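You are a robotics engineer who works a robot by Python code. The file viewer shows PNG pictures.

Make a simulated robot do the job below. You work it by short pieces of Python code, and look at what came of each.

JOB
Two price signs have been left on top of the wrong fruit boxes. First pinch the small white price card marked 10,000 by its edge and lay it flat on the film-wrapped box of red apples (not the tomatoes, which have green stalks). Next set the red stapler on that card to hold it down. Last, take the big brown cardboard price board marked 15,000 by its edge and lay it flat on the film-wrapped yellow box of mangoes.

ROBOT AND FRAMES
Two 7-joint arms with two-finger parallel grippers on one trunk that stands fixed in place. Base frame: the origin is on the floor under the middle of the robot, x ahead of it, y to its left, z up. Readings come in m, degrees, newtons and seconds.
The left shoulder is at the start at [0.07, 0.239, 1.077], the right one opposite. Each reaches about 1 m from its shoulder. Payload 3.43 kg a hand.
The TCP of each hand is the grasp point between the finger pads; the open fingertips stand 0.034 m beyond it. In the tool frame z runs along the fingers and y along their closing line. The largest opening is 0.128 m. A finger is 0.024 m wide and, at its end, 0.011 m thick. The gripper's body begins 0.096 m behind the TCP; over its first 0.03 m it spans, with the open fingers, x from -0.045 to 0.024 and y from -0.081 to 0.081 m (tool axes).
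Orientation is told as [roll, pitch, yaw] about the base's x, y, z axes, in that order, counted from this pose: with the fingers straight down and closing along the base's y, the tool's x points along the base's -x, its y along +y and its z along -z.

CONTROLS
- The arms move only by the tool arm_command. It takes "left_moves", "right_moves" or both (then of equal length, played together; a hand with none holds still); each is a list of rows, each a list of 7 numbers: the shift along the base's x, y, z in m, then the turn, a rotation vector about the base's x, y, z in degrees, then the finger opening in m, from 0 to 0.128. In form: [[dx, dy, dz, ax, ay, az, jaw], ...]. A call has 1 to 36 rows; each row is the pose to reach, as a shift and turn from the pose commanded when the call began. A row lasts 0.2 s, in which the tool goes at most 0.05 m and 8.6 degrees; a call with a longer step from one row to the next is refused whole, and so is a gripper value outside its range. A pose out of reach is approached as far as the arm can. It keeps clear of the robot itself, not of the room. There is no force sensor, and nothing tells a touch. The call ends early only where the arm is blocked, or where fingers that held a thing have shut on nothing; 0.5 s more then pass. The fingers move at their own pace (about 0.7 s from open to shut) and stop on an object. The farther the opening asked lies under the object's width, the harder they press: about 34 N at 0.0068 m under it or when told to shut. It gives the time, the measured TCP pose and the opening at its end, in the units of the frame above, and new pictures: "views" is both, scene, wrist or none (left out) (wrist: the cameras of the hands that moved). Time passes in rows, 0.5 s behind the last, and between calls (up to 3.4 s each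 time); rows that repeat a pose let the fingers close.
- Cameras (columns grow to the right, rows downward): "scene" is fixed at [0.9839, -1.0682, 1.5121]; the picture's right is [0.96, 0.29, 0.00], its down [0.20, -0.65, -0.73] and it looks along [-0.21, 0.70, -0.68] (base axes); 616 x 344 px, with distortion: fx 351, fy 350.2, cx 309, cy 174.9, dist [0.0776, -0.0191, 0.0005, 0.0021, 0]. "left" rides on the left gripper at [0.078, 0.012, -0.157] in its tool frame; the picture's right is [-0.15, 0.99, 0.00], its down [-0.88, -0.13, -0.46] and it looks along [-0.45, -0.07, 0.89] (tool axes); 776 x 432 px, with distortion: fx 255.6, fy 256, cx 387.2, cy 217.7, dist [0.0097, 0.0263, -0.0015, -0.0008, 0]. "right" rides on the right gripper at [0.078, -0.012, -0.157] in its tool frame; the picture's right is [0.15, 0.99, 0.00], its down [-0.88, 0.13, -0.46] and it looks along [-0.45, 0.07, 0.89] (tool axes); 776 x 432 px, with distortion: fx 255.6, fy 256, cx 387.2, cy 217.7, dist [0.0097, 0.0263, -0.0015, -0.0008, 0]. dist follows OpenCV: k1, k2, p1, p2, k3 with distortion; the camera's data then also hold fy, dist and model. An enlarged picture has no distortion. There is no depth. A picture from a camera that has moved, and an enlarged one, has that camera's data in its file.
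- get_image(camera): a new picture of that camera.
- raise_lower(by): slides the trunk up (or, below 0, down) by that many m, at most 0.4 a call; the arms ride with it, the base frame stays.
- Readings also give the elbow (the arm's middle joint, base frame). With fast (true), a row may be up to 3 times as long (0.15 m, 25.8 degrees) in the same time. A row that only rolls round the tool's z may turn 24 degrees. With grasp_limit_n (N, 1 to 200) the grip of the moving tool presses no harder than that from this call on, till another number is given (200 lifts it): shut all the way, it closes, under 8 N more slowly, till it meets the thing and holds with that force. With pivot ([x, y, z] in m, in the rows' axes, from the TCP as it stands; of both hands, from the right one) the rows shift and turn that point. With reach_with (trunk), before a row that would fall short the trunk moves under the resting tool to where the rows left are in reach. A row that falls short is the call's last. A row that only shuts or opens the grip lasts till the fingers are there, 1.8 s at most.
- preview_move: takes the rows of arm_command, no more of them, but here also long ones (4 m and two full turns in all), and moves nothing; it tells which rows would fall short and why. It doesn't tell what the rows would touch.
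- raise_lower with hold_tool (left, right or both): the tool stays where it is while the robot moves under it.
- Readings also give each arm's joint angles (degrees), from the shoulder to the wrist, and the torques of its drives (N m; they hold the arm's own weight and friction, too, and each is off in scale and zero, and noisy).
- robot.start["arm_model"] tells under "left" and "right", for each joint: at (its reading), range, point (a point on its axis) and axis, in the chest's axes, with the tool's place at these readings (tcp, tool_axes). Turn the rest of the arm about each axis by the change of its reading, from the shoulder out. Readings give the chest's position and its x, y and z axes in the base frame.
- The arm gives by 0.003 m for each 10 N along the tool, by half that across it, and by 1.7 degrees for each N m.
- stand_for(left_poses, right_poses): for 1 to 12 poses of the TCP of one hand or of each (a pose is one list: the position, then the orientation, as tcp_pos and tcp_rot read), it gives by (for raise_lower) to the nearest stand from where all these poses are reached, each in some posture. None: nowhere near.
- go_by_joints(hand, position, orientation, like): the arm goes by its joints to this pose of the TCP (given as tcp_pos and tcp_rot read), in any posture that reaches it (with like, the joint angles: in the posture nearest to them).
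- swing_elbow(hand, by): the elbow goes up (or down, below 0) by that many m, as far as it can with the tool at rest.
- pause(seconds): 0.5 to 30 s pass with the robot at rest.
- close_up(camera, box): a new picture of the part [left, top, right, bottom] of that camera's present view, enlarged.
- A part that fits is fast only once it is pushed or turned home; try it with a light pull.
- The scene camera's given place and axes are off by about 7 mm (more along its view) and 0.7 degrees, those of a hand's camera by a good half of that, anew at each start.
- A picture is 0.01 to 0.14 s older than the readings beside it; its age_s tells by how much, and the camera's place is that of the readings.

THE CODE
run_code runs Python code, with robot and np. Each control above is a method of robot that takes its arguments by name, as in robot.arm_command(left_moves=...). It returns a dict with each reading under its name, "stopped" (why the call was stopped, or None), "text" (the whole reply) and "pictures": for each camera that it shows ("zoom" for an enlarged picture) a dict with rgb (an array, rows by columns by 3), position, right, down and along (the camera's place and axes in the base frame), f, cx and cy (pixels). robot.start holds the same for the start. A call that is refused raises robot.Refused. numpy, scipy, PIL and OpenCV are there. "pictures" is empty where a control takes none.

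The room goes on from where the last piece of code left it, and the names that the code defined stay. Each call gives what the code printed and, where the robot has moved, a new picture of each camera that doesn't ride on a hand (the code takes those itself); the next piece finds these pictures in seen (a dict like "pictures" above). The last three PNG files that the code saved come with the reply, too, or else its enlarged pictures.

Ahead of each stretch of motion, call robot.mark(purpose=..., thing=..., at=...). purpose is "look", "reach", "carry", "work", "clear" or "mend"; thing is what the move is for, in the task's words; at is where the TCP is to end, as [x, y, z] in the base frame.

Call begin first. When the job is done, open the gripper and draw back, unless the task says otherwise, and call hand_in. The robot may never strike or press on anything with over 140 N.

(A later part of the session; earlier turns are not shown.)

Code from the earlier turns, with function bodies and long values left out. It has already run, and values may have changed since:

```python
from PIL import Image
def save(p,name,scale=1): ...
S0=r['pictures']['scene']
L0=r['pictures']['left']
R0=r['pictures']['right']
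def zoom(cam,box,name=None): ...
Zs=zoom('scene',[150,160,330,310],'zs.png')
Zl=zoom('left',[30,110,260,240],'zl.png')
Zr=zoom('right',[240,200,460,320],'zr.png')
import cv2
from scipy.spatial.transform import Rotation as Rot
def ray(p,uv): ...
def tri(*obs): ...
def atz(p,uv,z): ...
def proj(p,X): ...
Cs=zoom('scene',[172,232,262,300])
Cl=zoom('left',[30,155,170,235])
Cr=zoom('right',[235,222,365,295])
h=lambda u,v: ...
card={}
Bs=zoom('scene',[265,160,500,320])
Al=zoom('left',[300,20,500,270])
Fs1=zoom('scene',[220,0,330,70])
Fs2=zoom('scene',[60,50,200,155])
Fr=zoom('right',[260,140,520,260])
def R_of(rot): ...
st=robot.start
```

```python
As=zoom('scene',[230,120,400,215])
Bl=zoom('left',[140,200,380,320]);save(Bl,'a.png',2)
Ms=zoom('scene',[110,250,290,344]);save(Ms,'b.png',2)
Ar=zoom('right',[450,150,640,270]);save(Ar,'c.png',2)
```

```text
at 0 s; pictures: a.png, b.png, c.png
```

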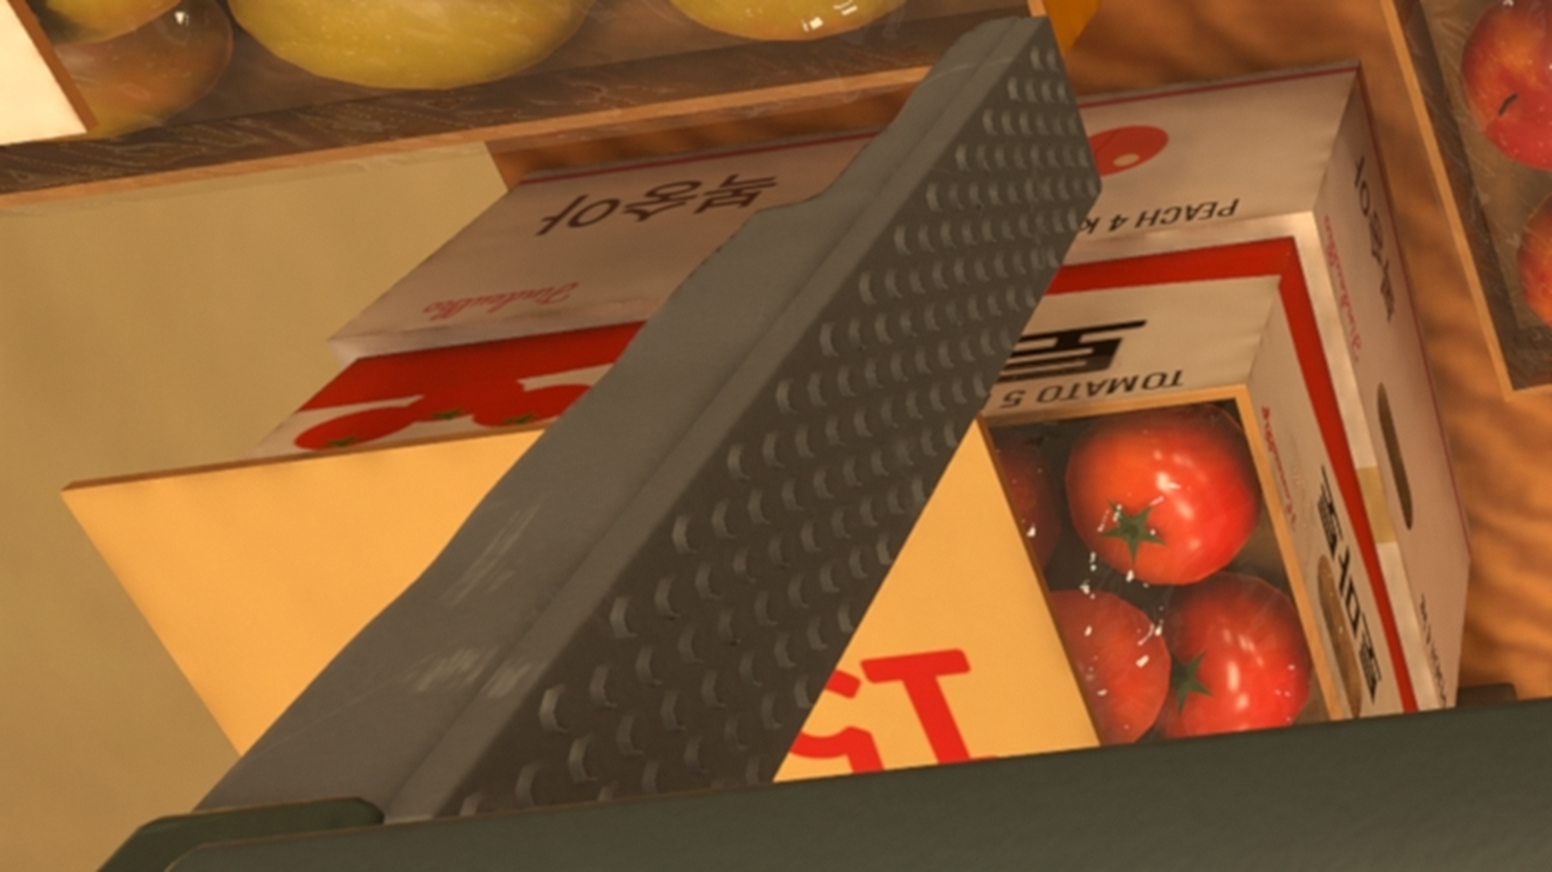

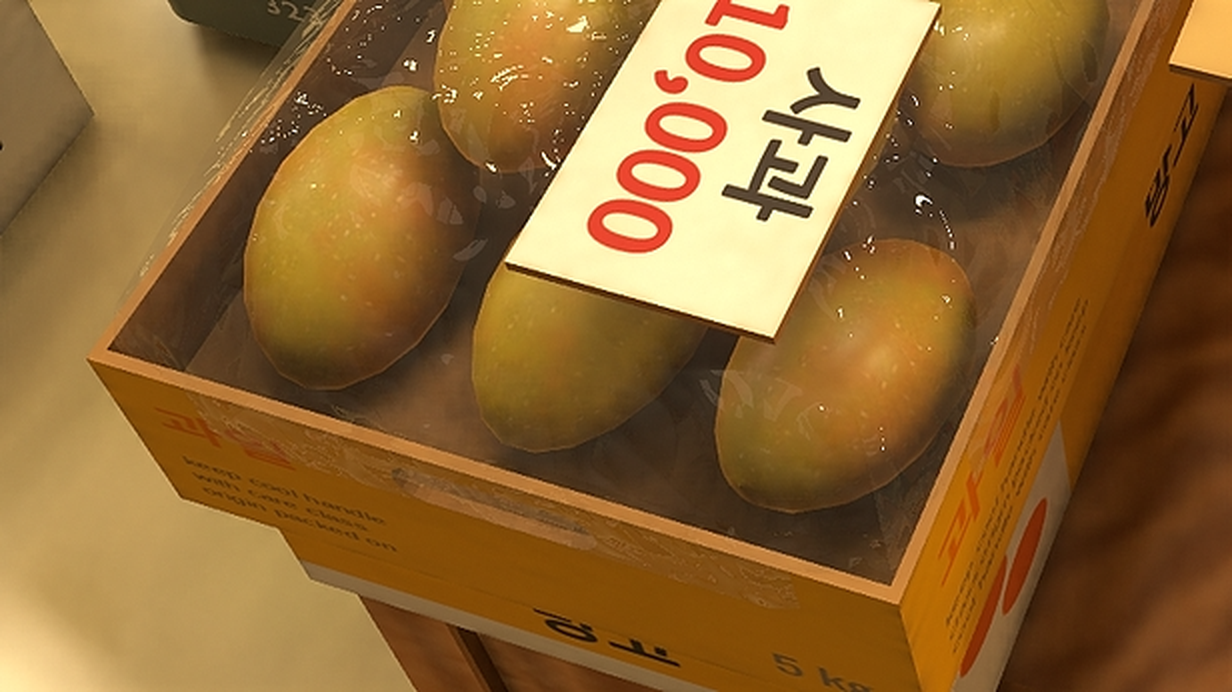

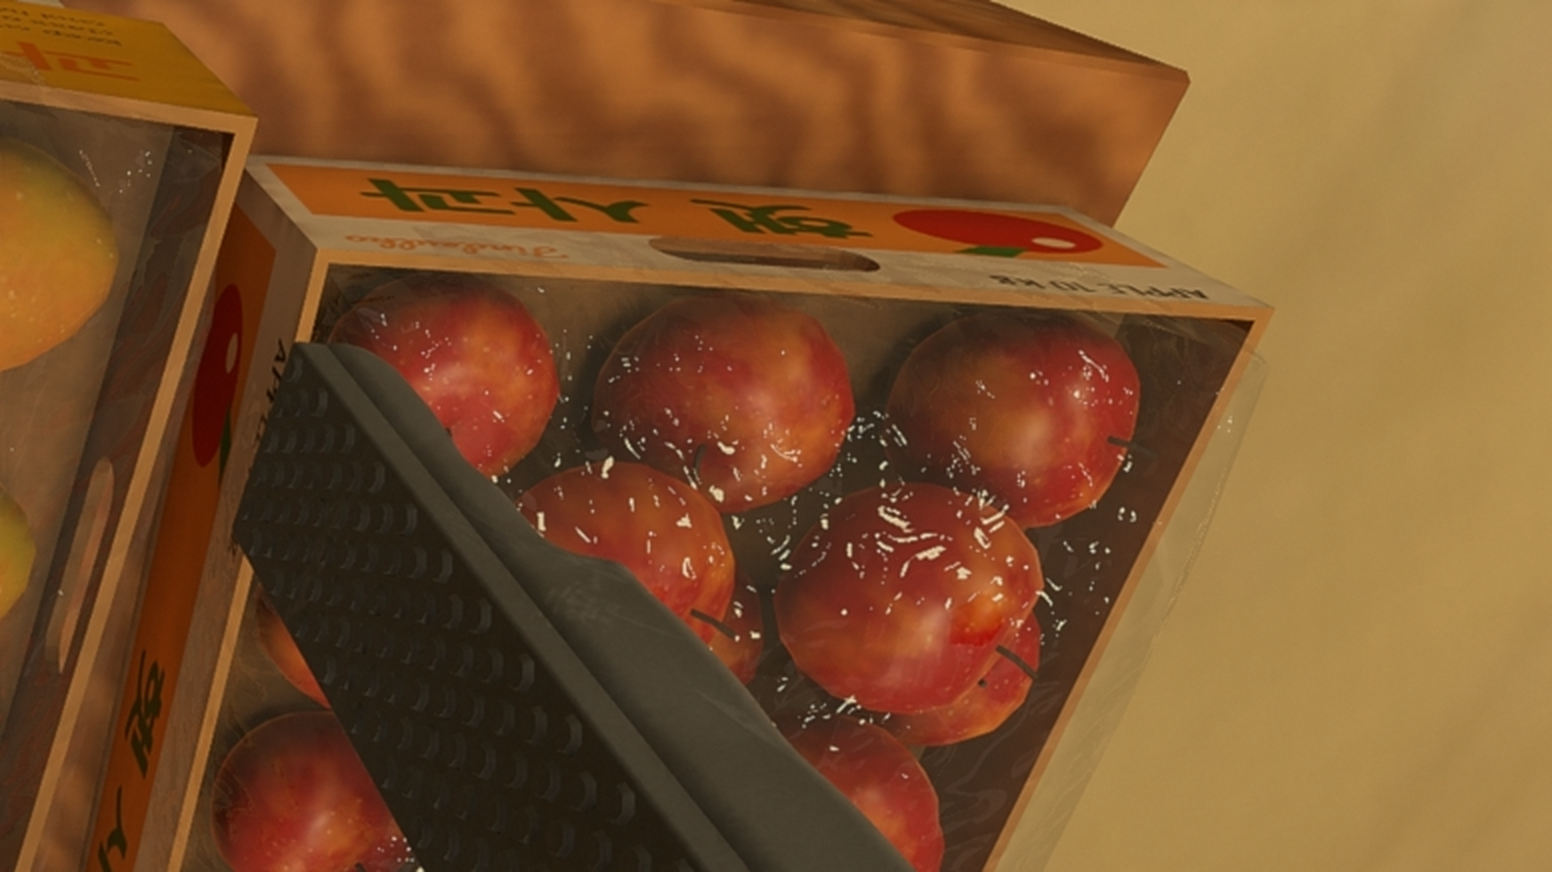

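```python
from scipy.optimize import least_squares
for p in (S0,Zs,Cs,Bs,As,Ms,Fs1,Fs2): p['cam']='scene'
for p in (L0,Zl,Cl,Al,Bl): p['cam']='left'
for p in (R0,Zr,Cr,Fr,Ar): p['cam']='right'
CORR={c:np.zeros(6) for c in('scene','left','right')}
def fix(p,corr=None):
    c=(corr or CORR)[p['cam']]
    M=np.array([p['right'],p['down'],p['along']],float).T
    U,_,Vt=np.linalg.svd(M);M=U@Vt
    M2=M@Rot.from_rotvec(c[3:]).as_matrix()
    q=dict(p);q['position']=np.array(p['position'])+M@c[:3];q['right'],q['down'],q['along']=M2.T
    return q
def tp(side,x,y,z=.034,s=None):
    s=s or st
    return np.array(s[side+'_tcp_pos'])+R_of(s[side+'_tcp_rot'])@[x,y,z]
known=[(Fs1,h(660,434),tp('left',.012,.064)),(Fs1,h(732,442),tp('left',-.012,.064)),(Fs1,h(500,618),tp('left',.012,-.075)),(Fs1,h(576,629),tp('left',-.012,-.075)),
(Fs2,h(755,418),tp('right',.012,.064)),(Fs2,h(806,428),tp('right',-.012,.064)),(Fs2,h(526,622),tp('right',.012,-.075)),(Fs2,h(583,633),tp('right',-.012,-.075)),
(Fr,h(284,277),tp('right',.012,-.064)),(Fr,h(283,452),tp('right',-.012,-.064)),(Fr,h(1284,419),tp('right',.012,.064)),(Fr,h(1235,580),tp('right',-.012,.064)),
(Al,h(1028,531),tp('left',.012,.064)),(Al,h(1027,633),tp('left',-.012,.064)),(Al,h(438,615),tp('left',.012,-.064)),(Al,h(466,706),tp('left',-.012,-.064))]
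pts={'A':[(Cs,h(573,59)),(Cl,h(946,132)),(Cr,h(984,227))],
'B':[(Cs,h(930,151)),(Cl,h(1258,642)),(Cr,h(972,697))],
'C':[(Cs,h(686,638)),(Cl,h(583,739))],
'D':[(Cs,h(292,527)),(Cl,h(219,246))],
'M1':[(Zs,(239,44)),(Fr,h(1254,234)),(Al,h(272,86))],
'M2':[(As,h(505,563)),(Zr,(686,311))],
'M3':[(Cl,h(925,795)),(Ms,h(899,604))],
'M4':[(Ms,h(87,358)),(R0,h(467,262))],
'A1':[(Al,h(1003,71)),(As,h(270,132)),(Ar,h(1273,308))],
'A2':[(Al,h(1057,743)),(As,h(1083,237))],
'A3':[(Al,h(493,210)),(Ar,h(317,249))],
'T1':[(L0,h(928,35)),(Ar,h(1190,82))],
'P1':[(Bs,h(182,412)),(Bl,h(62,491))],
'P2':[(Bs,h(326,61)),(Bl,h(977,419))],
'one':[(As,h(846,497)),(Bl,h(964,648))],
}
def ba(known,pts):
    names=list(pts);X0=[tri(*[(fix(p),uv) for p,uv in pts[n]])[0] for n in names]
    cams=['scene','left','right']
    def res(v):
        corr={c:v[6*i:6*i+6] for i,c in enumerate(cams)};r=[]
        for c in cams:
            k=1 if c=='scene' else .55
            r+=list(corr[c]/(k*np.array([.005,.005,.009,.009,.009,.009])))
        cache={}
        def F(p):
            if id(p) not in cache: cache[id(p)]=fix(p,corr)
            return cache[id(p)]
        for p,uv,X in known:
            q=F(p);d=np.linalg.norm(X-q['position']);r+=list((proj(q,X)-uv)/q['f']*d/(.001 if p['cam']=='scene' else .0005))
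        for i,n in enumerate(names):
            X=v[18+3*i:21+3*i]
            for p,uv in pts[n]:
                q=F(p);r+=list((proj(q,X)-uv)/np.hypot(.7,q['f']*.001))
        return np.array(r)
    s=least_squares(res,np.r_[np.concatenate([CORR[c] for c in cams]),np.ravel(X0)],loss='soft_l1',x_scale=.01)
    print('cost',s.cost,len(s.fun),'max',np.abs(s.fun).max(),np.argmax(np.abs(s.fun)))
    return {c:s.x[6*i:6*i+6] for i,c in enumerate(cams)},{n:s.x[18+3*i:21+3*i] for i,n in enumerate(names)},s
corr,W,s=ba(known,pts)
CORR.update(corr)
for c in corr: print(c,corr[c][:3],np.degrees(corr[c][3:]))
for n in W: print(n,W[n],tri(*[(fix(p),uv) for p,uv in pts[n]])[1])
print(np.round(s.fun[:50],1))
```

```text
cost 24.54864411801498 118 max 9.654018460011022 110
scene [ 0.0047 -0.0047  0.0096] [0.3519 0.8229 0.0282]
left [ 0.0016 -0.0006  0.004 ] [ 0.3755  0.1256 -0.0093]
right [-0.0036 -0.0035  0.0068] [-0.2363 -0.143   0.0069]
A [ 0.5858 -0.5684  0.7476] [0.0002, 0.0003, 0.0001]
B [ 0.6859 -0.5684  0.7471] [0.0001, 0.0001, 0.0001]
C [ 0.6863 -0.7085  0.7469] [0.0001, 0.0001]
D [ 0.5862 -0.7088  0.7468] [0.0003, 0.0003]
M1 [ 0.4179 -0.2887  0.6647] [0.0016, 0.0006, 0.0012]
M2 [ 0.7368 -0.2857  0.6639] [0.0008, 0.0008]
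M3 [ 0.7385 -0.7489  0.6657] [0.0005, 0.0005]
M4 [ 0.4181 -0.7492  0.6652] [0.0013, 0.0013]
A1 [0.4566 0.123  0.5585] [0.0008, 0.0003, 0.0007]
A2 [0.9536 0.1633 0.559 ] [0.0015, 0.0015]
A3 [ 0.4857 -0.2132  0.5541] [0.0002, 0.0002]
T1 [0.4011 0.1491 0.4464] [0.0005, 0.0005]
P1 [ 0.7888 -0.5972  0.7934] [0.0, 0.0]
P2 [ 0.8019 -0.2962  0.7975] [0.0068, 0.0068]
one [ 0.8941 -0.3307  0.7948] [0.0004, 0.0004]
[ 0.9 -0.9  1.1  0.7  1.6  0.1  0.6 -0.2  0.8  1.3  0.4 -0.  -1.3 -1.3
  1.4 -0.8 -0.5  0.   0.  -0.5 -0.2 -0.1 -0.1 -0.2  0.3 -0.2 -1.   0.4
 -0.5  0.2  0.3 -0.7  0.3 -0.4  0.2  0.2  0.3  0.3 -0.  -0.5 -1.1 -0.5
 -0.7 -0.4 -0.2  0.4  0.2 -0.6  1.3  1.3]
at 0 s; pictures: none, as the robot has not moved
```

```python
pts.pop('P2')
corr,W,s=ba(known,pts);CORR.update(corr)
for n in W: print(n,W[n])
T=lambda *o: tri(*[(fix(p),uv) for p,uv in o])
Z=lambda p,uv,z: atz(fix(p),uv,z)
zb=W['P1'][2]
print('board',[Z(Bs,h(*uv),zb) for uv in [(182,412),(326,61),(966,186),(985,611)]])
print('card bottom',T((Cl,h(974,126)),(Cr,h(990,211))))
print('apple stalk tips')
print(T((As,h(410,145)),(Al,h(915,303)),(Ar,h(1035,678))))
print(T((As,h(734,228)),(Al,h(912,456))))
print(T((As,h(559,168)),(Al,h(912,456))))
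print(T((As,h(530,299)),(Al,h(753,508))))
print(T((As,h(906,207)),(Al,h(966,696))))
print(T((As,h(879,380)),(Al,h(768,740))))
print('apple centres')
for a,b in [((385,222),(860,292)),((551,240),(884,441)),((722,262),(903,573)),((893,290),(920,686)),((335,346),(698,334)),((511,368),(731,476))]:
    print(T((As,h(*a)),(Al,h(*b))))
Ss=zoom('scene',[195,160,275,225]);Ss['cam']='scene';save(Ss,'a.png',2)
Sl=zoom('left',[130,115,260,190]);Sl['cam']='left';save(Sl,'b.png',2)
Sr=zoom('right',[330,220,460,290]);Sr['cam']='right';save(Sr,'c.png',2)
```

```text
cost 15.527811357106245 114 max 1.684824721761198 70
A [ 0.5858 -0.5685  0.7478]
B [ 0.6859 -0.5684  0.7474]
C [ 0.6863 -0.7085  0.7472]
D [ 0.5862 -0.7088  0.7471]
M1 [ 0.418  -0.2888  0.6649]
M2 [ 0.7367 -0.2859  0.6643]
M3 [ 0.7385 -0.7489  0.6661]
M4 [ 0.4181 -0.7491  0.6655]
A1 [0.4569 0.1226 0.5589]
A2 [0.9535 0.1629 0.5595]
A3 [ 0.4858 -0.2133  0.5543]
T1 [0.4014 0.1488 0.4468]
P1 [ 0.7887 -0.5973  0.7936]
one [ 0.8941 -0.3309  0.795 ]
board [array([ 0.7886, -0.5974,  0.7936]), array([ 0.7876, -0.297 ,  0.7936]), array([ 1.2106, -0.2937,  0.7936]), array([ 1.2117, -0.595 ,  0.7936])]
card bottom (array([ 0.5864, -0.569 ,  0.742 ]), [0.0001, 0.0001])
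apple stalk tips
(array([0.5769, 0.0477, 0.629 ]), [0.0005, 0.0006, 0.0007])
(array([0.724 , 0.0692, 0.5705]), [0.0412, 0.0412])
(array([0.6679, 0.0391, 0.6393]), [0.0004, 0.0004])
(array([ 0.6859, -0.0692,  0.6365]), [0.0024, 0.0024])
(array([0.8578, 0.0718, 0.6292]), [0.0013, 0.0013])
(array([ 0.8714, -0.0803,  0.6344]), [0.0019, 0.0019])
apple centres
(array([0.569 , 0.0199, 0.5925]), [0.0005, 0.0005])
(array([0.666 , 0.0281, 0.5956]), [0.0003, 0.0003])
(array([0.7641, 0.0349, 0.5973]), [0.0002, 0.0002])
(array([0.8609, 0.0425, 0.5945]), [0.0004, 0.0004])
(array([ 0.5786, -0.0889,  0.5919]), [0.0002, 0.0002])
(array([ 0.6755, -0.0807,  0.5935]), [0.0007, 0.0007])
at 0 s; pictures: a.png, b.png, c.png
```

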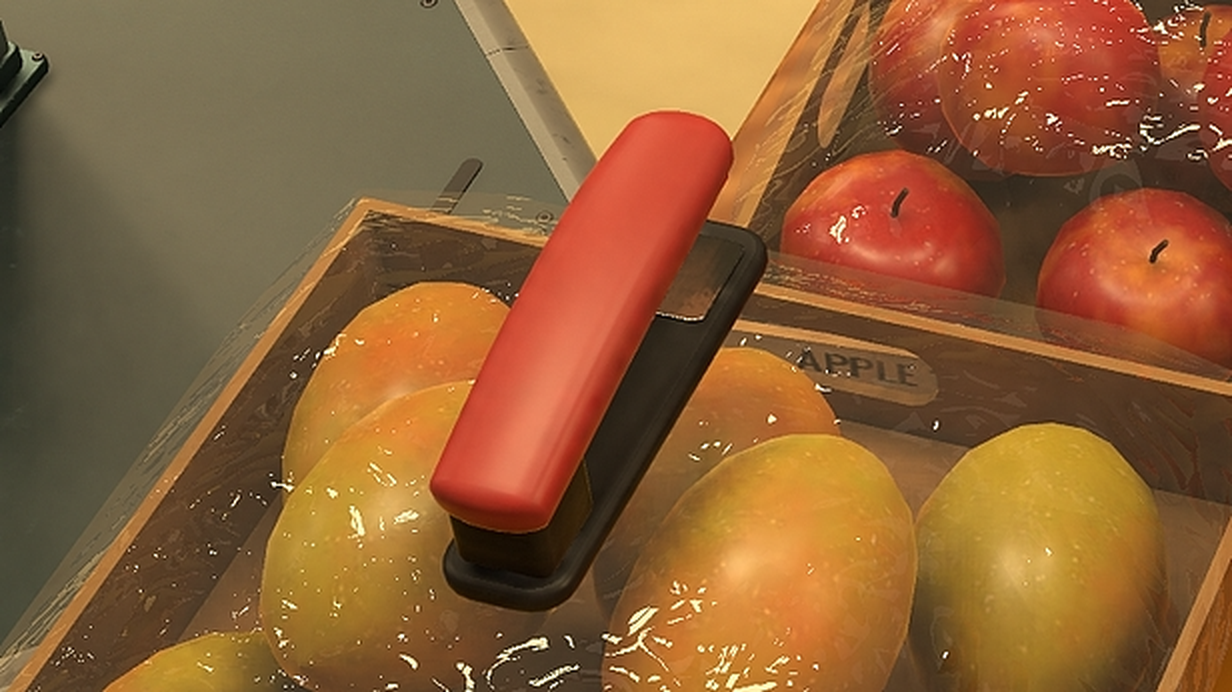

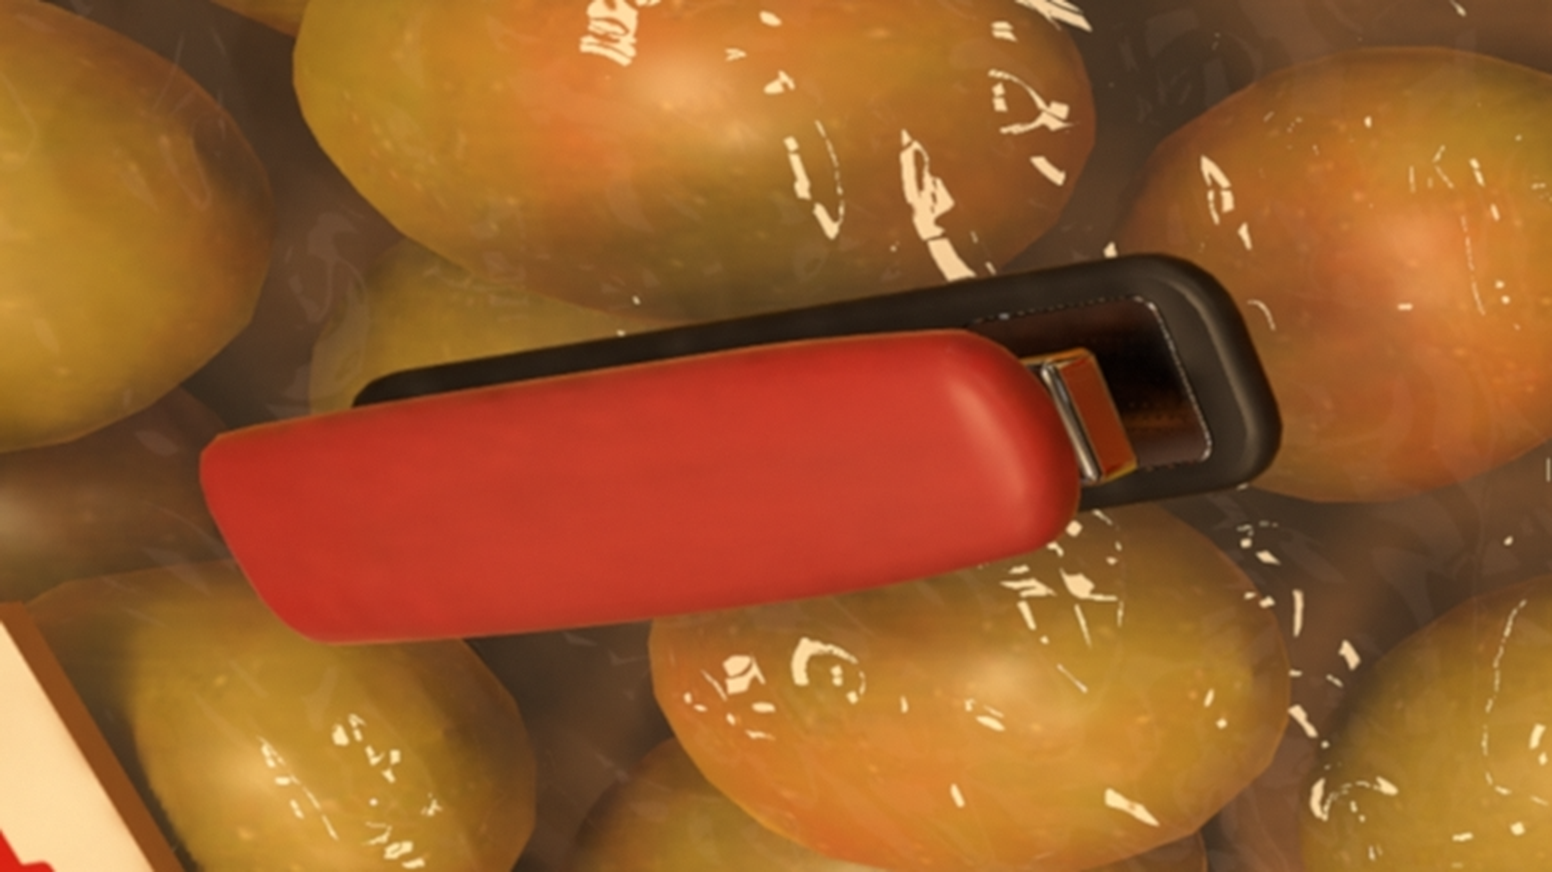

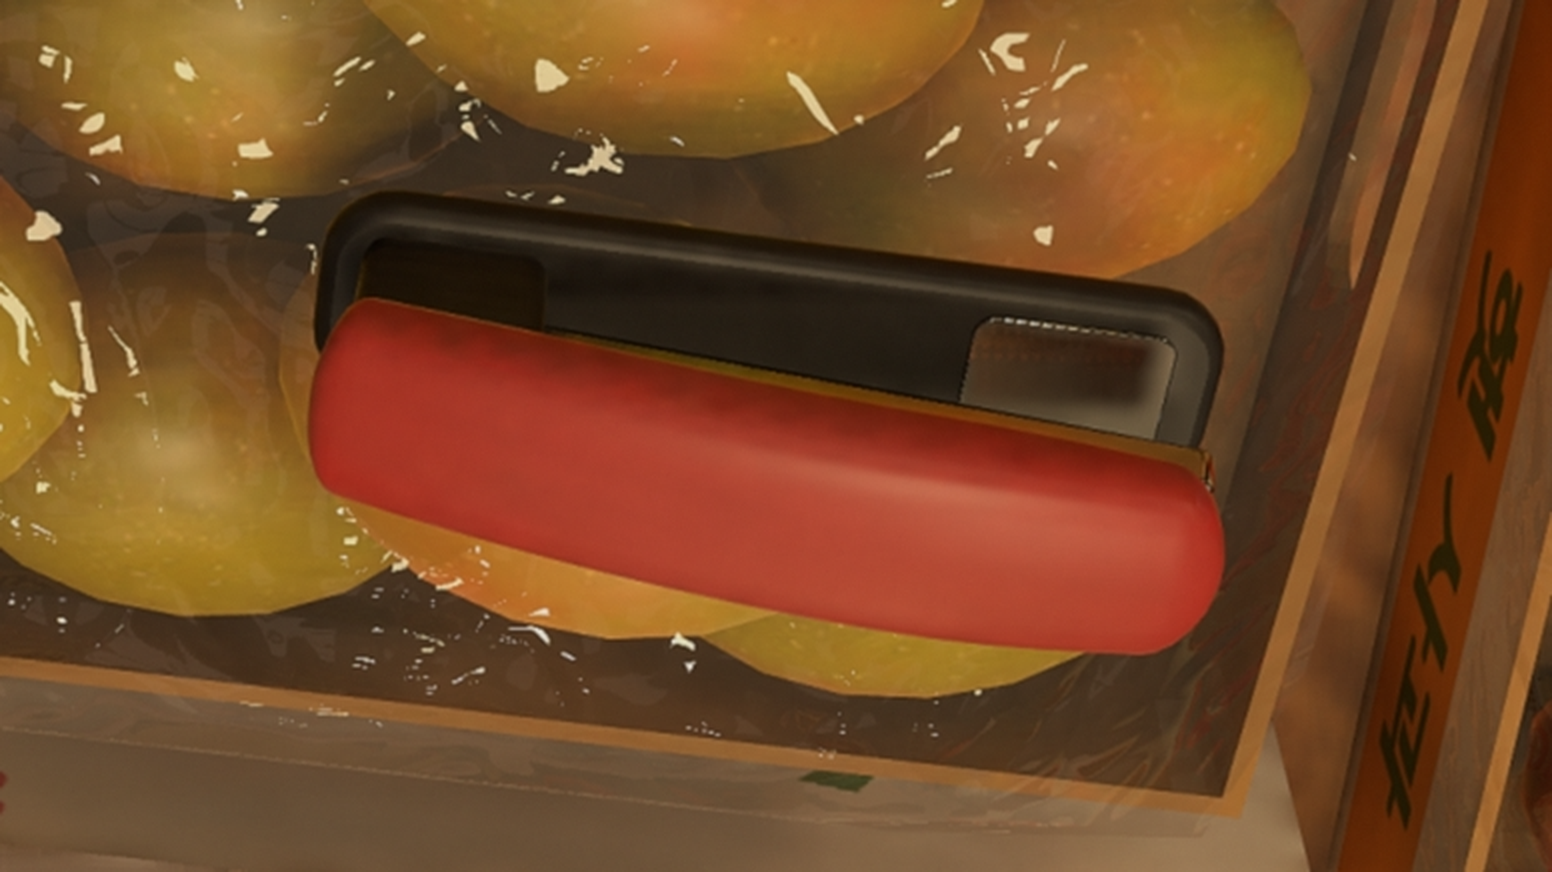

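```python
print('anvil corner',T((Sl,h(1152,298)),(Sr,h(1176,342))))
print('base -x edge (R)',[Z(Sr,h(*uv),.746) for uv in [(400,192),(1170,286),(318,280),(1223,350)]])
print('base (L)',[Z(Sl,h(*uv),.747) for uv in [(400,372),(1140,254),(1090,511),(1230,488),(1255,350)]])
print('base (S)',[Z(Ss,h(*uv),.747) for uv in [(578,585),(765,265),(500,604),(444,565)]])
print('red front',T((Sl,h(985,440)),(Sr,h(1175,575)),(Ss,h(685,130))))
print('red back',T((Sl,h(260,540)),(Sr,h(345,430)),(Ss,h(490,490))))
print('mangoes')
print(T((Zs,(196,209)),(Zl,(263,80))))
print(T((Zs,(327,136)),(Zl,(578,215))))
print(T((Fr,h(745,505)),(L0,h(376,238))))
print(T((Zs,(132,276)),(R0,h(562,326))))
print(T((Zs,(387,128)),(Al,h(309,563))))
# film silhouettes
F1=zoom('left',[0,60,130,230]);F1['cam']='left'
def enh(p,name,sc=2,g=3):
    a=np.asarray(p['rgb']).astype(np.float32);b=cv2.GaussianBlur(a,(0,0),12)
    e=np.clip(b+(a-b)*g,0,255)
    Image.fromarray(e.astype(np.uint8)).resize((a.shape[1]*sc,a.shape[0]*sc),Image.LANCZOS).save(name)
enh(F1,'a.png');enh(Zs,'b.png',g=2);enh(As,'c.png',g=2)
```

```text
anvil corner (array([ 0.5659, -0.3535,  0.7512]), [0.0002, 0.0002])
base -x edge (R) [array([ 0.5591, -0.4824,  0.746 ]), array([ 0.5583, -0.3553,  0.746 ]), array([ 0.5779, -0.4939,  0.746 ]), array([ 0.5694, -0.3438,  0.746 ])]
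base (L) [array([ 0.5598, -0.4813,  0.747 ]), array([ 0.5598, -0.3553,  0.747 ]), array([ 0.5976, -0.3806,  0.747 ]), array([ 0.5973, -0.3562,  0.747 ]), array([ 0.5767, -0.3432,  0.747 ])]
base (S) [array([ 0.5969, -0.4818,  0.747 ]), array([ 0.5958, -0.3539,  0.747 ]), array([ 0.58  , -0.4938,  0.747 ]), array([ 0.5595, -0.4856,  0.747 ])]
red front (array([ 0.5779, -0.3574,  0.798 ]), [0.0005, 0.0005, 0.0009])
red back (array([ 0.5788, -0.4854,  0.7831]), [0.0013, 0.0011, 0.0004])
mangoes
(array([ 0.5262, -0.5937,  0.7018]), [0.0002, 0.0002])
(array([ 0.6305, -0.4459,  0.7024]), [0.0007, 0.0007])
(array([ 0.5233, -0.4451,  0.7034]), [0.0017, 0.0017])
(array([ 0.4728, -0.6695,  0.6497]), [0.0007, 0.0007])
(array([ 0.6791, -0.3698,  0.6497]), [0.0012, 0.0012])
at 0 s; pictures: a.png, b.png, c.png
```

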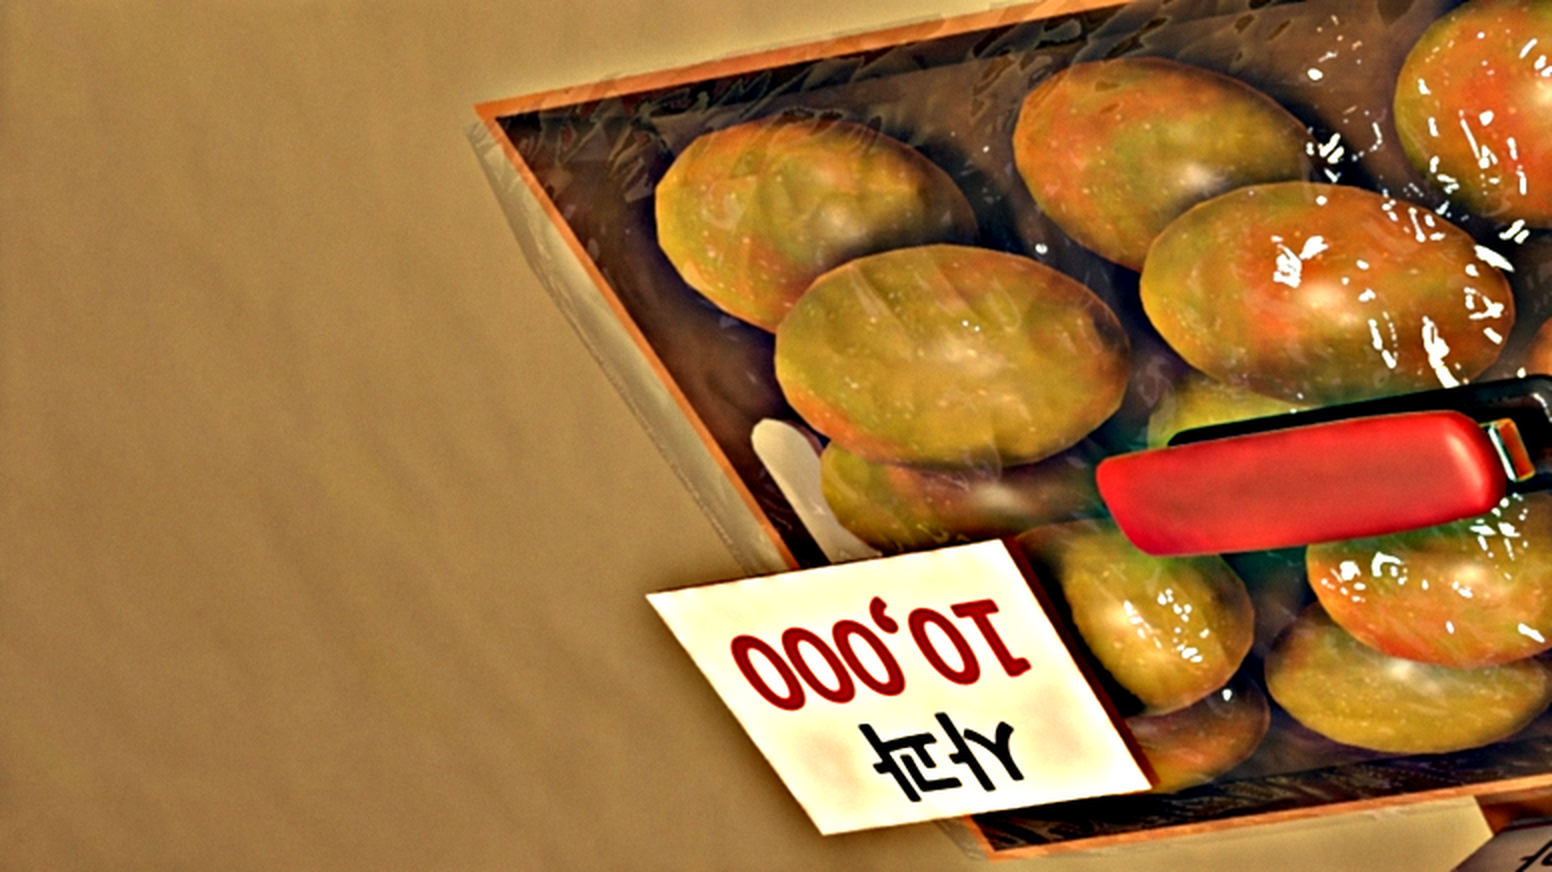

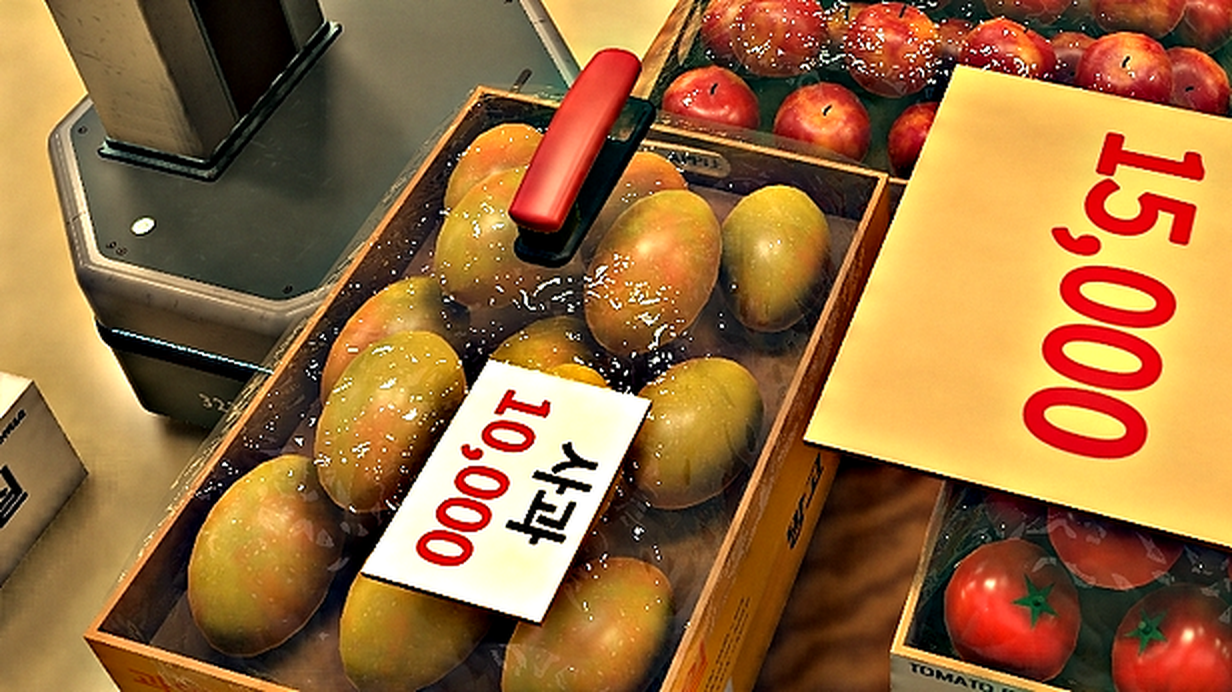

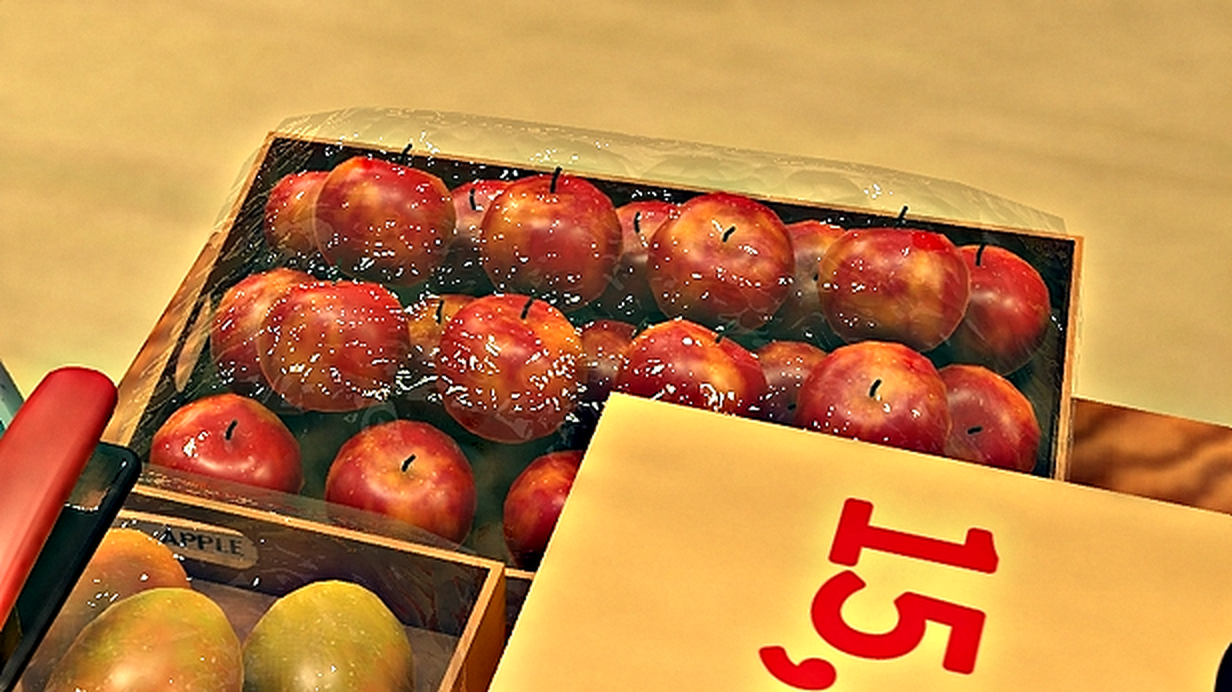

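```python
for nm,p,uv in [('mango -y from L',F1,h(730,550)),('mango -y from L',Cl,h(432,205)),('mango +y from S',Ss,h(900,277)),('mango +x from R',Sr,h(700,790)),('mango -x from S',Ms,h(230,100))]:
    print(nm,[Z(p,uv,z) for z in (.742,.72,.70,.68)])
for nm,p,uv in [('apple +y from S',As,h(650,137)),('apple +y from R',Ar,h(1150,665)),('apple -x from S',As,h(222,205))]:
    print(nm,[Z(p,uv,z) for z in (.64,.62,.60,.58)])
def Rh(head,tilt=0,cam='L',roll=0):
    # horizontal hand; heading in deg from +x; tilt down; camera on left/right of heading
    a=np.radians(head);t=np.radians(tilt)
    z=np.array([np.cos(a)*np.cos(t),np.sin(a)*np.cos(t),-np.sin(t)])
    x=np.array([-np.sin(a),np.cos(a),0])*(1 if cam=='L' else -1)
    return np.c_[x,np.cross(z,x),z]@Rot.from_euler('z',roll,degrees=True).as_matrix()
def rot_of(Rm):
    import warnings
    with warnings.catch_warnings():
        warnings.simplefilter('ignore')
        return [float(v) for v in Rot.from_matrix(Rm@np.diag([-1.,1,-1])).as_euler('xyz',degrees=True)]
for cam in 'LR':
  for hd in (30,45,55,65,75,90):
    r=robot.stand_for(right_poses=[[.605,-.715,.744]+rot_of(Rh(hd,0,cam))])
    print(cam,hd,r['text'])
```

```text
mango -y from L [array([ 0.5758, -0.6736,  0.742 ]), array([ 0.5782, -0.701 ,  0.72  ]), array([ 0.5804, -0.7259,  0.7   ]), array([ 0.5826, -0.7508,  0.68  ])]
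mango -y from L [array([ 0.5856, -0.6728,  0.742 ]), array([ 0.5885, -0.7001,  0.72  ]), array([ 0.5911, -0.725 ,  0.7   ]), array([ 0.5937, -0.7499,  0.68  ])]
mango +y from S [array([ 0.6331, -0.3426,  0.742 ]), array([ 0.623 , -0.3221,  0.72  ]), array([ 0.6138, -0.3034,  0.7   ]), array([ 0.6046, -0.2848,  0.68  ])]
mango +x from R [array([ 0.6799, -0.4151,  0.742 ]), array([ 0.6994, -0.4121,  0.72  ]), array([ 0.7172, -0.4093,  0.7   ]), array([ 0.7349, -0.4066,  0.68  ])]
mango -x from S [array([ 0.4534, -0.677 ,  0.742 ]), array([ 0.4381, -0.6661,  0.72  ]), array([ 0.4242, -0.6561,  0.7   ]), array([ 0.4103, -0.6462,  0.68  ])]
apple +y from S [array([0.7091, 0.0806, 0.64  ]), array([0.7027, 0.1068, 0.62  ]), array([0.6964, 0.133 , 0.6   ]), array([0.69  , 0.1592, 0.58  ])]
apple +y from R [array([0.561, 0.072, 0.64 ]), array([0.5708, 0.0926, 0.62  ]), array([0.5807, 0.1132, 0.6   ]), array([0.5905, 0.1338, 0.58  ])]
apple -x from S [array([ 0.5006, -0.0474,  0.64  ]), array([ 0.4895, -0.0242,  0.62  ]), array([ 0.4783, -0.0009,  0.6   ]), array([0.4671, 0.0223, 0.58  ])]
L 30 by: -0.3
L 45 by: None
L 55 by: None
L 65 by: None
L 75 by: None
L 90 by: None
R 30 by: -0.3
R 45 by: None
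R 55 by: None
R 65 by: None
R 75 by: None
R 90 by: None
at 0 s; pictures: scene
```

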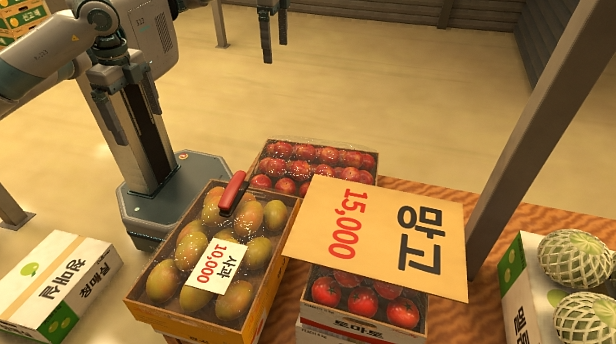

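```python
AM=robot.start['arm_model']
cur=dict(robot.start)
def fk(side,q,s=None,dz=0):
    s=s or cur
    m=AM[side];Rm=np.eye(3);t=np.zeros(3);P=[]
    for i in range(7):
        a=np.array(m['axis'][i]);a=a/np.linalg.norm(a);p=np.array(m['point'][i])
        P.append(Rm@p+t)
        Ri=Rot.from_rotvec(a*np.radians(q[i]-m['at'][i])).as_matrix()
        t=Rm@(p-Ri@p)+t;Rm=Rm@Ri
    C=np.array(s['chest axes']).T;c=np.array(s['chest position'])+[0,0,dz]
    return C@(Rm@np.array(m['tcp'])+t)+c, C@Rm@np.array(m['tool_axes']).T,[C@p+c for p in P]
print(fk('right',cur['right_joint angles']))
def pose(side,s=None):
    s=s or cur
    return np.array(s[side+'_tcp_pos']),R_of(s[side+'_tcp_rot'])
def row(p0,R0_,p,Rm,j):
    return [float(v) for v in list(np.array(p)-p0)+list(np.degrees(Rot.from_matrix(Rm@R0_.T).as_rotvec()))+[j]]
p0,Rr0=pose('right')
def hv(hd): return np.array([np.cos(np.radians(hd)),np.sin(np.radians(hd)),0])
for dz in (.15,.2,.28):
  for cam in 'LR':
    hd=42
    g=np.array([.586,-.716,.7445+dz])
    rows=[row(p0,Rr0,g-.07*hv(hd)+[0,0,.06],Rh(hd,0,cam),.03),row(p0,Rr0,g-.05*hv(hd),Rh(hd,0,cam),.03),row(p0,Rr0,g,Rh(hd,0,cam),.03),row(p0,Rr0,g+[-.03,0,.14],Rh(hd,0,cam),.03),
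      row(p0,Rr0,[.5,-.3,.92+dz],Rh(25,0,cam),.03),row(p0,Rr0,[.51,-.06,.8+dz],Rh(10,0,cam),.03),row(p0,Rr0,[.51,-.06,.64+dz],Rh(10,0,cam),.03)]
    r=robot.preview_move(right_moves=rows);print(dz,cam,r['text'])
print(r.keys())
```

```text
(array([ 0.3734, -0.4577,  1.0229]), array([[-1.    , -0.0015,  0.002 ],
       [-0.0014,  1.    , -0.0024],
       [-0.002 , -0.0024, -1.    ]]), [array([ 0.0697, -0.1632,  1.077 ]), array([ 0.0697, -0.2393,  1.077 ]), array([ 0.0859, -0.3667,  1.0799]), array([ 0.1511, -0.6603,  1.1043]), array([ 0.2351, -0.6117,  1.1611]), array([ 0.3728, -0.4572,  1.2589]), array([ 0.373 , -0.4573,  1.2039])])
0.15 L right hand would fall short: row 1, 2, 3, 4, 5, 6, 7 (row 1: joint 5 at its end (1 is at the shoulder); short by 0.072 m and 21.0 degrees; another posture of the arm reaches the last pose; with reach_with the robot looks for a place from which the rows are in reach)
0.15 R right hand would fall short: row 1, 2, 3, 4, 5, 6, 7 (row 1: joint 3, 5, 7 at its end (1 is at the shoulder); short by 0.031 m and 12.0 degrees; another posture of the arm reaches the last pose; with reach_with the robot looks for a place from which the rows are in reach)
0.2 L right hand would fall short: row 1, 2, 3, 4, 5, 6, 7 (row 1: joint 5 at its end (1 is at the shoulder); short by 0.06 m and 18.0 degrees; another posture of the arm reaches the last pose; with reach_with the robot looks for a place from which the rows are in reach)
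0.2 R right hand would fall short: row 1, 2, 3, 4, 5, 6, 7 (row 1: joint 3, 5 at its end (1 is at the shoulder); short by 0.023 m and 9.0 degrees; another posture of the arm reaches the last pose; with reach_with the robot looks for a place from which the rows are in reach)
0.28 L right hand would fall short: row 5, 6, 7 (row 5: joint 4 at its end (1 is at the shoulder); short by 0.02 m and 1.0 degrees; the last pose is in reach with the trunk moved by 0.05 m; with reach_with the robot looks for a place from which the rows are in reach)
0.28 R right hand would fall short: row 1, 2, 3, 4, 5, 6, 7 (row 1: joint 3, 5 at its end (1 is at the shoulder); short by 0.016 m and 7.0 degrees; the last pose is in reach with the trunk moved by 0.05 m; with reach_with the robot looks for a place from which the rows are in reach)
dict_keys(['stopped', 'text', 'right hand would fall short', 'pictures'])
at 0 s; pictures: scene
```

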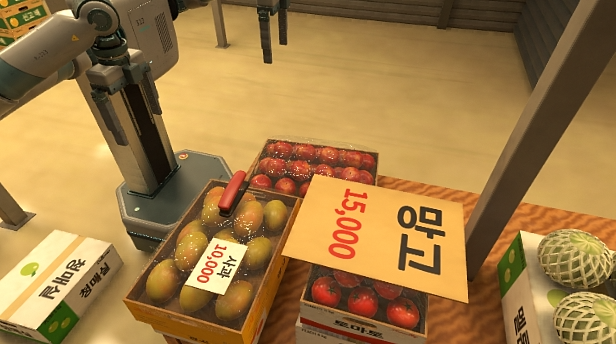

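```python
def rv(a,ang):
    K=np.array([[0,-a[2],a[1]],[a[2],0,-a[0]],[-a[1],a[0],0]]);return np.eye(3)+np.sin(ang)*K+(1-np.cos(ang))*K@K
AX={s_:np.array([np.array(a)/np.linalg.norm(a) for a in AM[s_]['axis']]) for s_ in AM}
PT={s_:np.array(AM[s_]['point']) for s_ in AM}
C0=np.array(robot.start['chest axes']).T;c0=np.array(robot.start['chest position'])
def fkj(side,q,dz=0):
    m=AM[side];Rm=C0.copy();t=c0+[0,0,dz];P=[];A=[]
    for i in range(7):
        a=AX[side][i];p=PT[side][i];P.append(Rm@p+t);A.append(Rm@a)
        Ri=rv(a,np.radians(q[i]-m['at'][i]));t=Rm@(p-Ri@p)+t;Rm=Rm@Ri
    return Rm@np.array(m['tcp'])+t,Rm@np.array(m['tool_axes']).T,np.array(P),np.array(A)
def swiv(P,side):
    s_,e,w=P[1],P[3],P[5];n=(w-s_)/np.linalg.norm(w-s_);d=np.array([0,0,-1.]);d=d-n*(d@n);d/=np.linalg.norm(d);o=np.cross(n,d)*(-1 if side=='right' else 1)
    return np.degrees(np.arctan2((e-s_)@o,(e-s_)@d))
def ik(side,p,Rm,q,dz=0,it=60,ez=None):
    q=np.array(q,float);lim=np.array(AM[side]['range'])
    for k in range(it):
        x,Rx,P,A=fkj(side,q,dz)
        e=np.r_[p-x,.3*Rot.from_matrix(Rm@Rx.T).as_rotvec()]
        if np.linalg.norm(e)<3e-4: return q,P
        J=np.r_[np.cross(A,x-P).T,.3*A.T]
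        d=J.T@np.linalg.solve(J@J.T+1e-4*np.eye(6),e);d*=min(1,.4/np.abs(d).max())
        q=np.clip(q+np.degrees(d),lim[:,0],lim[:,1])
    return None
rng=np.random.default_rng(0)
def sols(side,p,Rm,dz,n=150):
    lim=np.array(AM[side]['range']);out={}
    for k in range(n):
        r=ik(side,np.array(p),Rm,rng.uniform(lim[:,0],lim[:,1]),dz,40)
        if r: out[(int(np.sign(r[0][5])),int(round(swiv(r[1],side)/20)*20))]=r
    for k in sorted(out): print('  ',k,np.round(out[k][0]),'elbow',np.round(out[k][1][3],2))
for cam in 'LR':
    print(cam,'pick');sols('right',[.586,-.716,.7445],Rh(42,0,cam),-.2)
    print(cam,'place');sols('right',[.51,-.06,.64],Rh(10,0,cam),-.2)
```

```text
L pick
   (-1, -160) [ 102.   52.  143.   45.  -73. -113.  -36.] elbow [ 0.32 -0.59  0.9 ]
   (-1, -20) [  49.   44.   60.   45.   70. -114.   14.] elbow [ 0.3  -0.56  0.7 ]
   (-1, 0) [ 36.  52.  37.  45. 102. -99.  15.] elbow [ 0.24 -0.59  0.69]
   (-1, 20) [ 33.  55.  30.  45. 111. -95.  13.] elbow [ 0.22 -0.6   0.7 ]
   (-1, 40) [ 29.  59.  21.  45. 122. -90.  11.] elbow [ 0.2  -0.61  0.71]
   (-1, 60) [ 27.  70. -10.  45. 155. -81.   0.] elbow [ 0.17 -0.64  0.76]
   (-1, 80) [ 28.  72. -17.  45. 160. -80.  -2.] elbow [ 0.16 -0.64  0.77]
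   (-1, 100) [  70.   80.  -92.   45. -163.  -79.  -18.] elbow [ 0.17 -0.66  0.84]
   (-1, 120) [  91.   78. -124.   45. -151.  -81.  -23.] elbow [ 0.18 -0.65  0.86]
   (-1, 140) [ 103.   76. -147.   45. -141.  -84.  -27.] elbow [ 0.2  -0.65  0.88]
   (1, -160) [103.  54. 147.  45. 102. 111. 144.] elbow [ 0.31 -0.59  0.91]
   (1, -140) [101.  51. 141.  45. 110. 114. 145.] elbow [ 0.32 -0.59  0.9 ]
   (1, -20) [  43.   47.   50.   45.  -96.  108. -165.] elbow [ 0.27 -0.57  0.69]
   (1, 0) [  40.   49.   44.   45.  -88.  104. -165.] elbow [ 0.26 -0.58  0.69]
   (1, 20) [  34.   54.   32.   45.  -71.   96. -166.] elbow [ 0.22 -0.6   0.69]
   (1, 40) [  30.   58.   22.   45.  -60.   91. -168.] elbow [ 0.2  -0.61  0.71]
   (1, 100) [ 71.  80. -93.  45.  17.  79. 162.] elbow [ 0.17 -0.66  0.84]
   (1, 120) [  84.   79. -112.   45.   24.   80.  159.] elbow [ 0.18 -0.65  0.85]
   (1, 140) [ 103.   76. -147.   45.   40.   84.  153.] elbow [ 0.2  -0.65  0.88]
L place
   (-1, -40) [-18. -21. -15. 138.   2. -35.  64.] elbow [-0.02 -0.08  0.49]
   (-1, -20) [-16. -14. -19. 138.  -9. -36.  79.] elbow [-0.01 -0.12  0.47]
   (-1, 0) [ -9.   1. -31. 138. -31. -43. 110.] elbow [ 0.03 -0.23  0.45]
   (-1, 20) [ 10.  22. -54. 138. -47. -65. 142.] elbow [ 0.16 -0.37  0.48]
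   (-1, 60) [ 39.  31. -88. 138. -48. -90. 166.] elbow [ 0.31 -0.43  0.58]
   (-1, 80) [ 48.  31. -98. 138. -47. -97. 172.] elbow [ 0.35 -0.43  0.62]
   (-1, 100) [  67.   25. -119.  138.  -40. -112. -172.] elbow [ 0.43 -0.39  0.71]
   (1, -20) [-14. -10. -22. 138. 164.  37. -91.] elbow [-0.   -0.16  0.46]
   (1, 0) [ -6.   6. -35. 138. 144.  47. -61.] elbow [ 0.06 -0.27  0.45]
   (1, 20) [  8.  20. -52. 138. 134.  62. -40.] elbow [ 0.14 -0.36  0.47]
   (1, 40) [ 12.  23. -57. 138. 133.  67. -36.] elbow [ 0.17 -0.38  0.48]
   (1, 100) [  71.   23. -124.  138.  142.  115.   13.] elbow [ 0.45 -0.38  0.73]
R pick
   (-1, -160) [ 103.   53.  147.   45.  -77. -111.  144.] elbow [ 0.31 -0.59  0.91]
   (-1, -20) [  44.   47.   52.   45.   82. -109. -165.] elbow [ 0.28 -0.57  0.69]
   (-1, 0) [  39.   50.   42.   45.   94. -103. -165.] elbow [ 0.25 -0.58  0.69]
   (-1, 20) [  34.   54.   32.   45.  108.  -97. -166.] elbow [ 0.23 -0.6   0.69]
   (-1, 40) [  28.   61.   15.   45.  129.  -88. -171.] elbow [ 0.19 -0.62  0.71]
   (-1, 120) [  72.   80.  -95.   45. -162.  -79.  162.] elbow [ 0.17 -0.66  0.84]
   (-1, 140) [ 103.   76. -147.   45. -141.  -84.  153.] elbow [ 0.2  -0.65  0.88]
   (1, -160) [103.  54. 147.  45. 102. 111. -36.] elbow [ 0.31 -0.59  0.91]
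   (1, -140) [100.  51. 140.  45. 112. 115. -35.] elbow [ 0.32 -0.58  0.9 ]
   (1, 0) [ 39.  50.  43.  45. -87. 103.  15.] elbow [ 0.25 -0.58  0.69]
   (1, 40) [ 27.  64.   8.  45. -43.  85.   7.] elbow [ 0.18 -0.63  0.73]
   (1, 60) [ 27.  70. -11.  45. -25.  81.  -0.] elbow [ 0.17 -0.64  0.76]
   (1, 80) [ 29.  73. -21.  45. -16.  79.  -4.] elbow [ 0.16 -0.65  0.77]
   (1, 100) [ 51.  79. -63.  45.   6.  78. -13.] elbow [ 0.16 -0.65  0.82]
   (1, 120) [  87.   79. -117.   45.   26.   81.  -22.] elbow [ 0.18 -0.65  0.86]
   (1, 140) [ 103.   76. -147.   45.   40.   84.  -27.] elbow [ 0.2  -0.65  0.88]
R place
   (-1, -40) [ -18.  -21.  -15.  138.    3.  -35. -117.] elbow [-0.03 -0.08  0.49]
   (-1, -20) [-15. -11. -22. 138. -15. -37. -93.] elbow [-0.01 -0.15  0.46]
   (-1, 0) [ -2.  11. -39. 138. -40. -51. -55.] elbow [ 0.08 -0.3   0.45]
   (-1, 20) [  9.  21. -53. 138. -46. -64. -39.] elbow [ 0.15 -0.37  0.48]
   (-1, 40) [ 12.  23. -56. 138. -47. -67. -36.] elbow [ 0.17 -0.38  0.48]
   (-1, 60) [ 38.  31. -86. 138. -48. -89. -15.] elbow [ 0.31 -0.43  0.57]
   (-1, 80) [  54.   30. -104.  138.  -45. -101.   -4.] elbow [ 0.38 -0.42  0.64]
   (-1, 100) [  68.   24. -121.  138.  -39. -113.    9.] elbow [ 0.44 -0.39  0.71]
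   (1, -20) [-14. -10. -22. 138. 164.  37.  89.] elbow [-0.   -0.16  0.46]
   (1, 0) [ -8.   2. -31. 138. 148.  44. 112.] elbow [ 0.04 -0.24  0.45]
   (1, 20) [  9.  21. -54. 138. 134.  64. 142.] elbow [ 0.15 -0.37  0.48]
   (1, 40) [ 16.  25. -62. 138. 132.  71. 149.] elbow [ 0.2 -0.4  0.5]
   (1, 60) [ 41.  31. -90. 138. 132.  91. 167.] elbow [ 0.32 -0.43  0.59]
   (1, 80) [ 48.  31. -98. 138. 133.  97. 172.] elbow [ 0.35 -0.43  0.62]
   (1, 100) [  67.   25. -119.  138.  140.  112. -172.] elbow [ 0.43 -0.39  0.71]
at 0 s; pictures: none, as the robot has not moved
```

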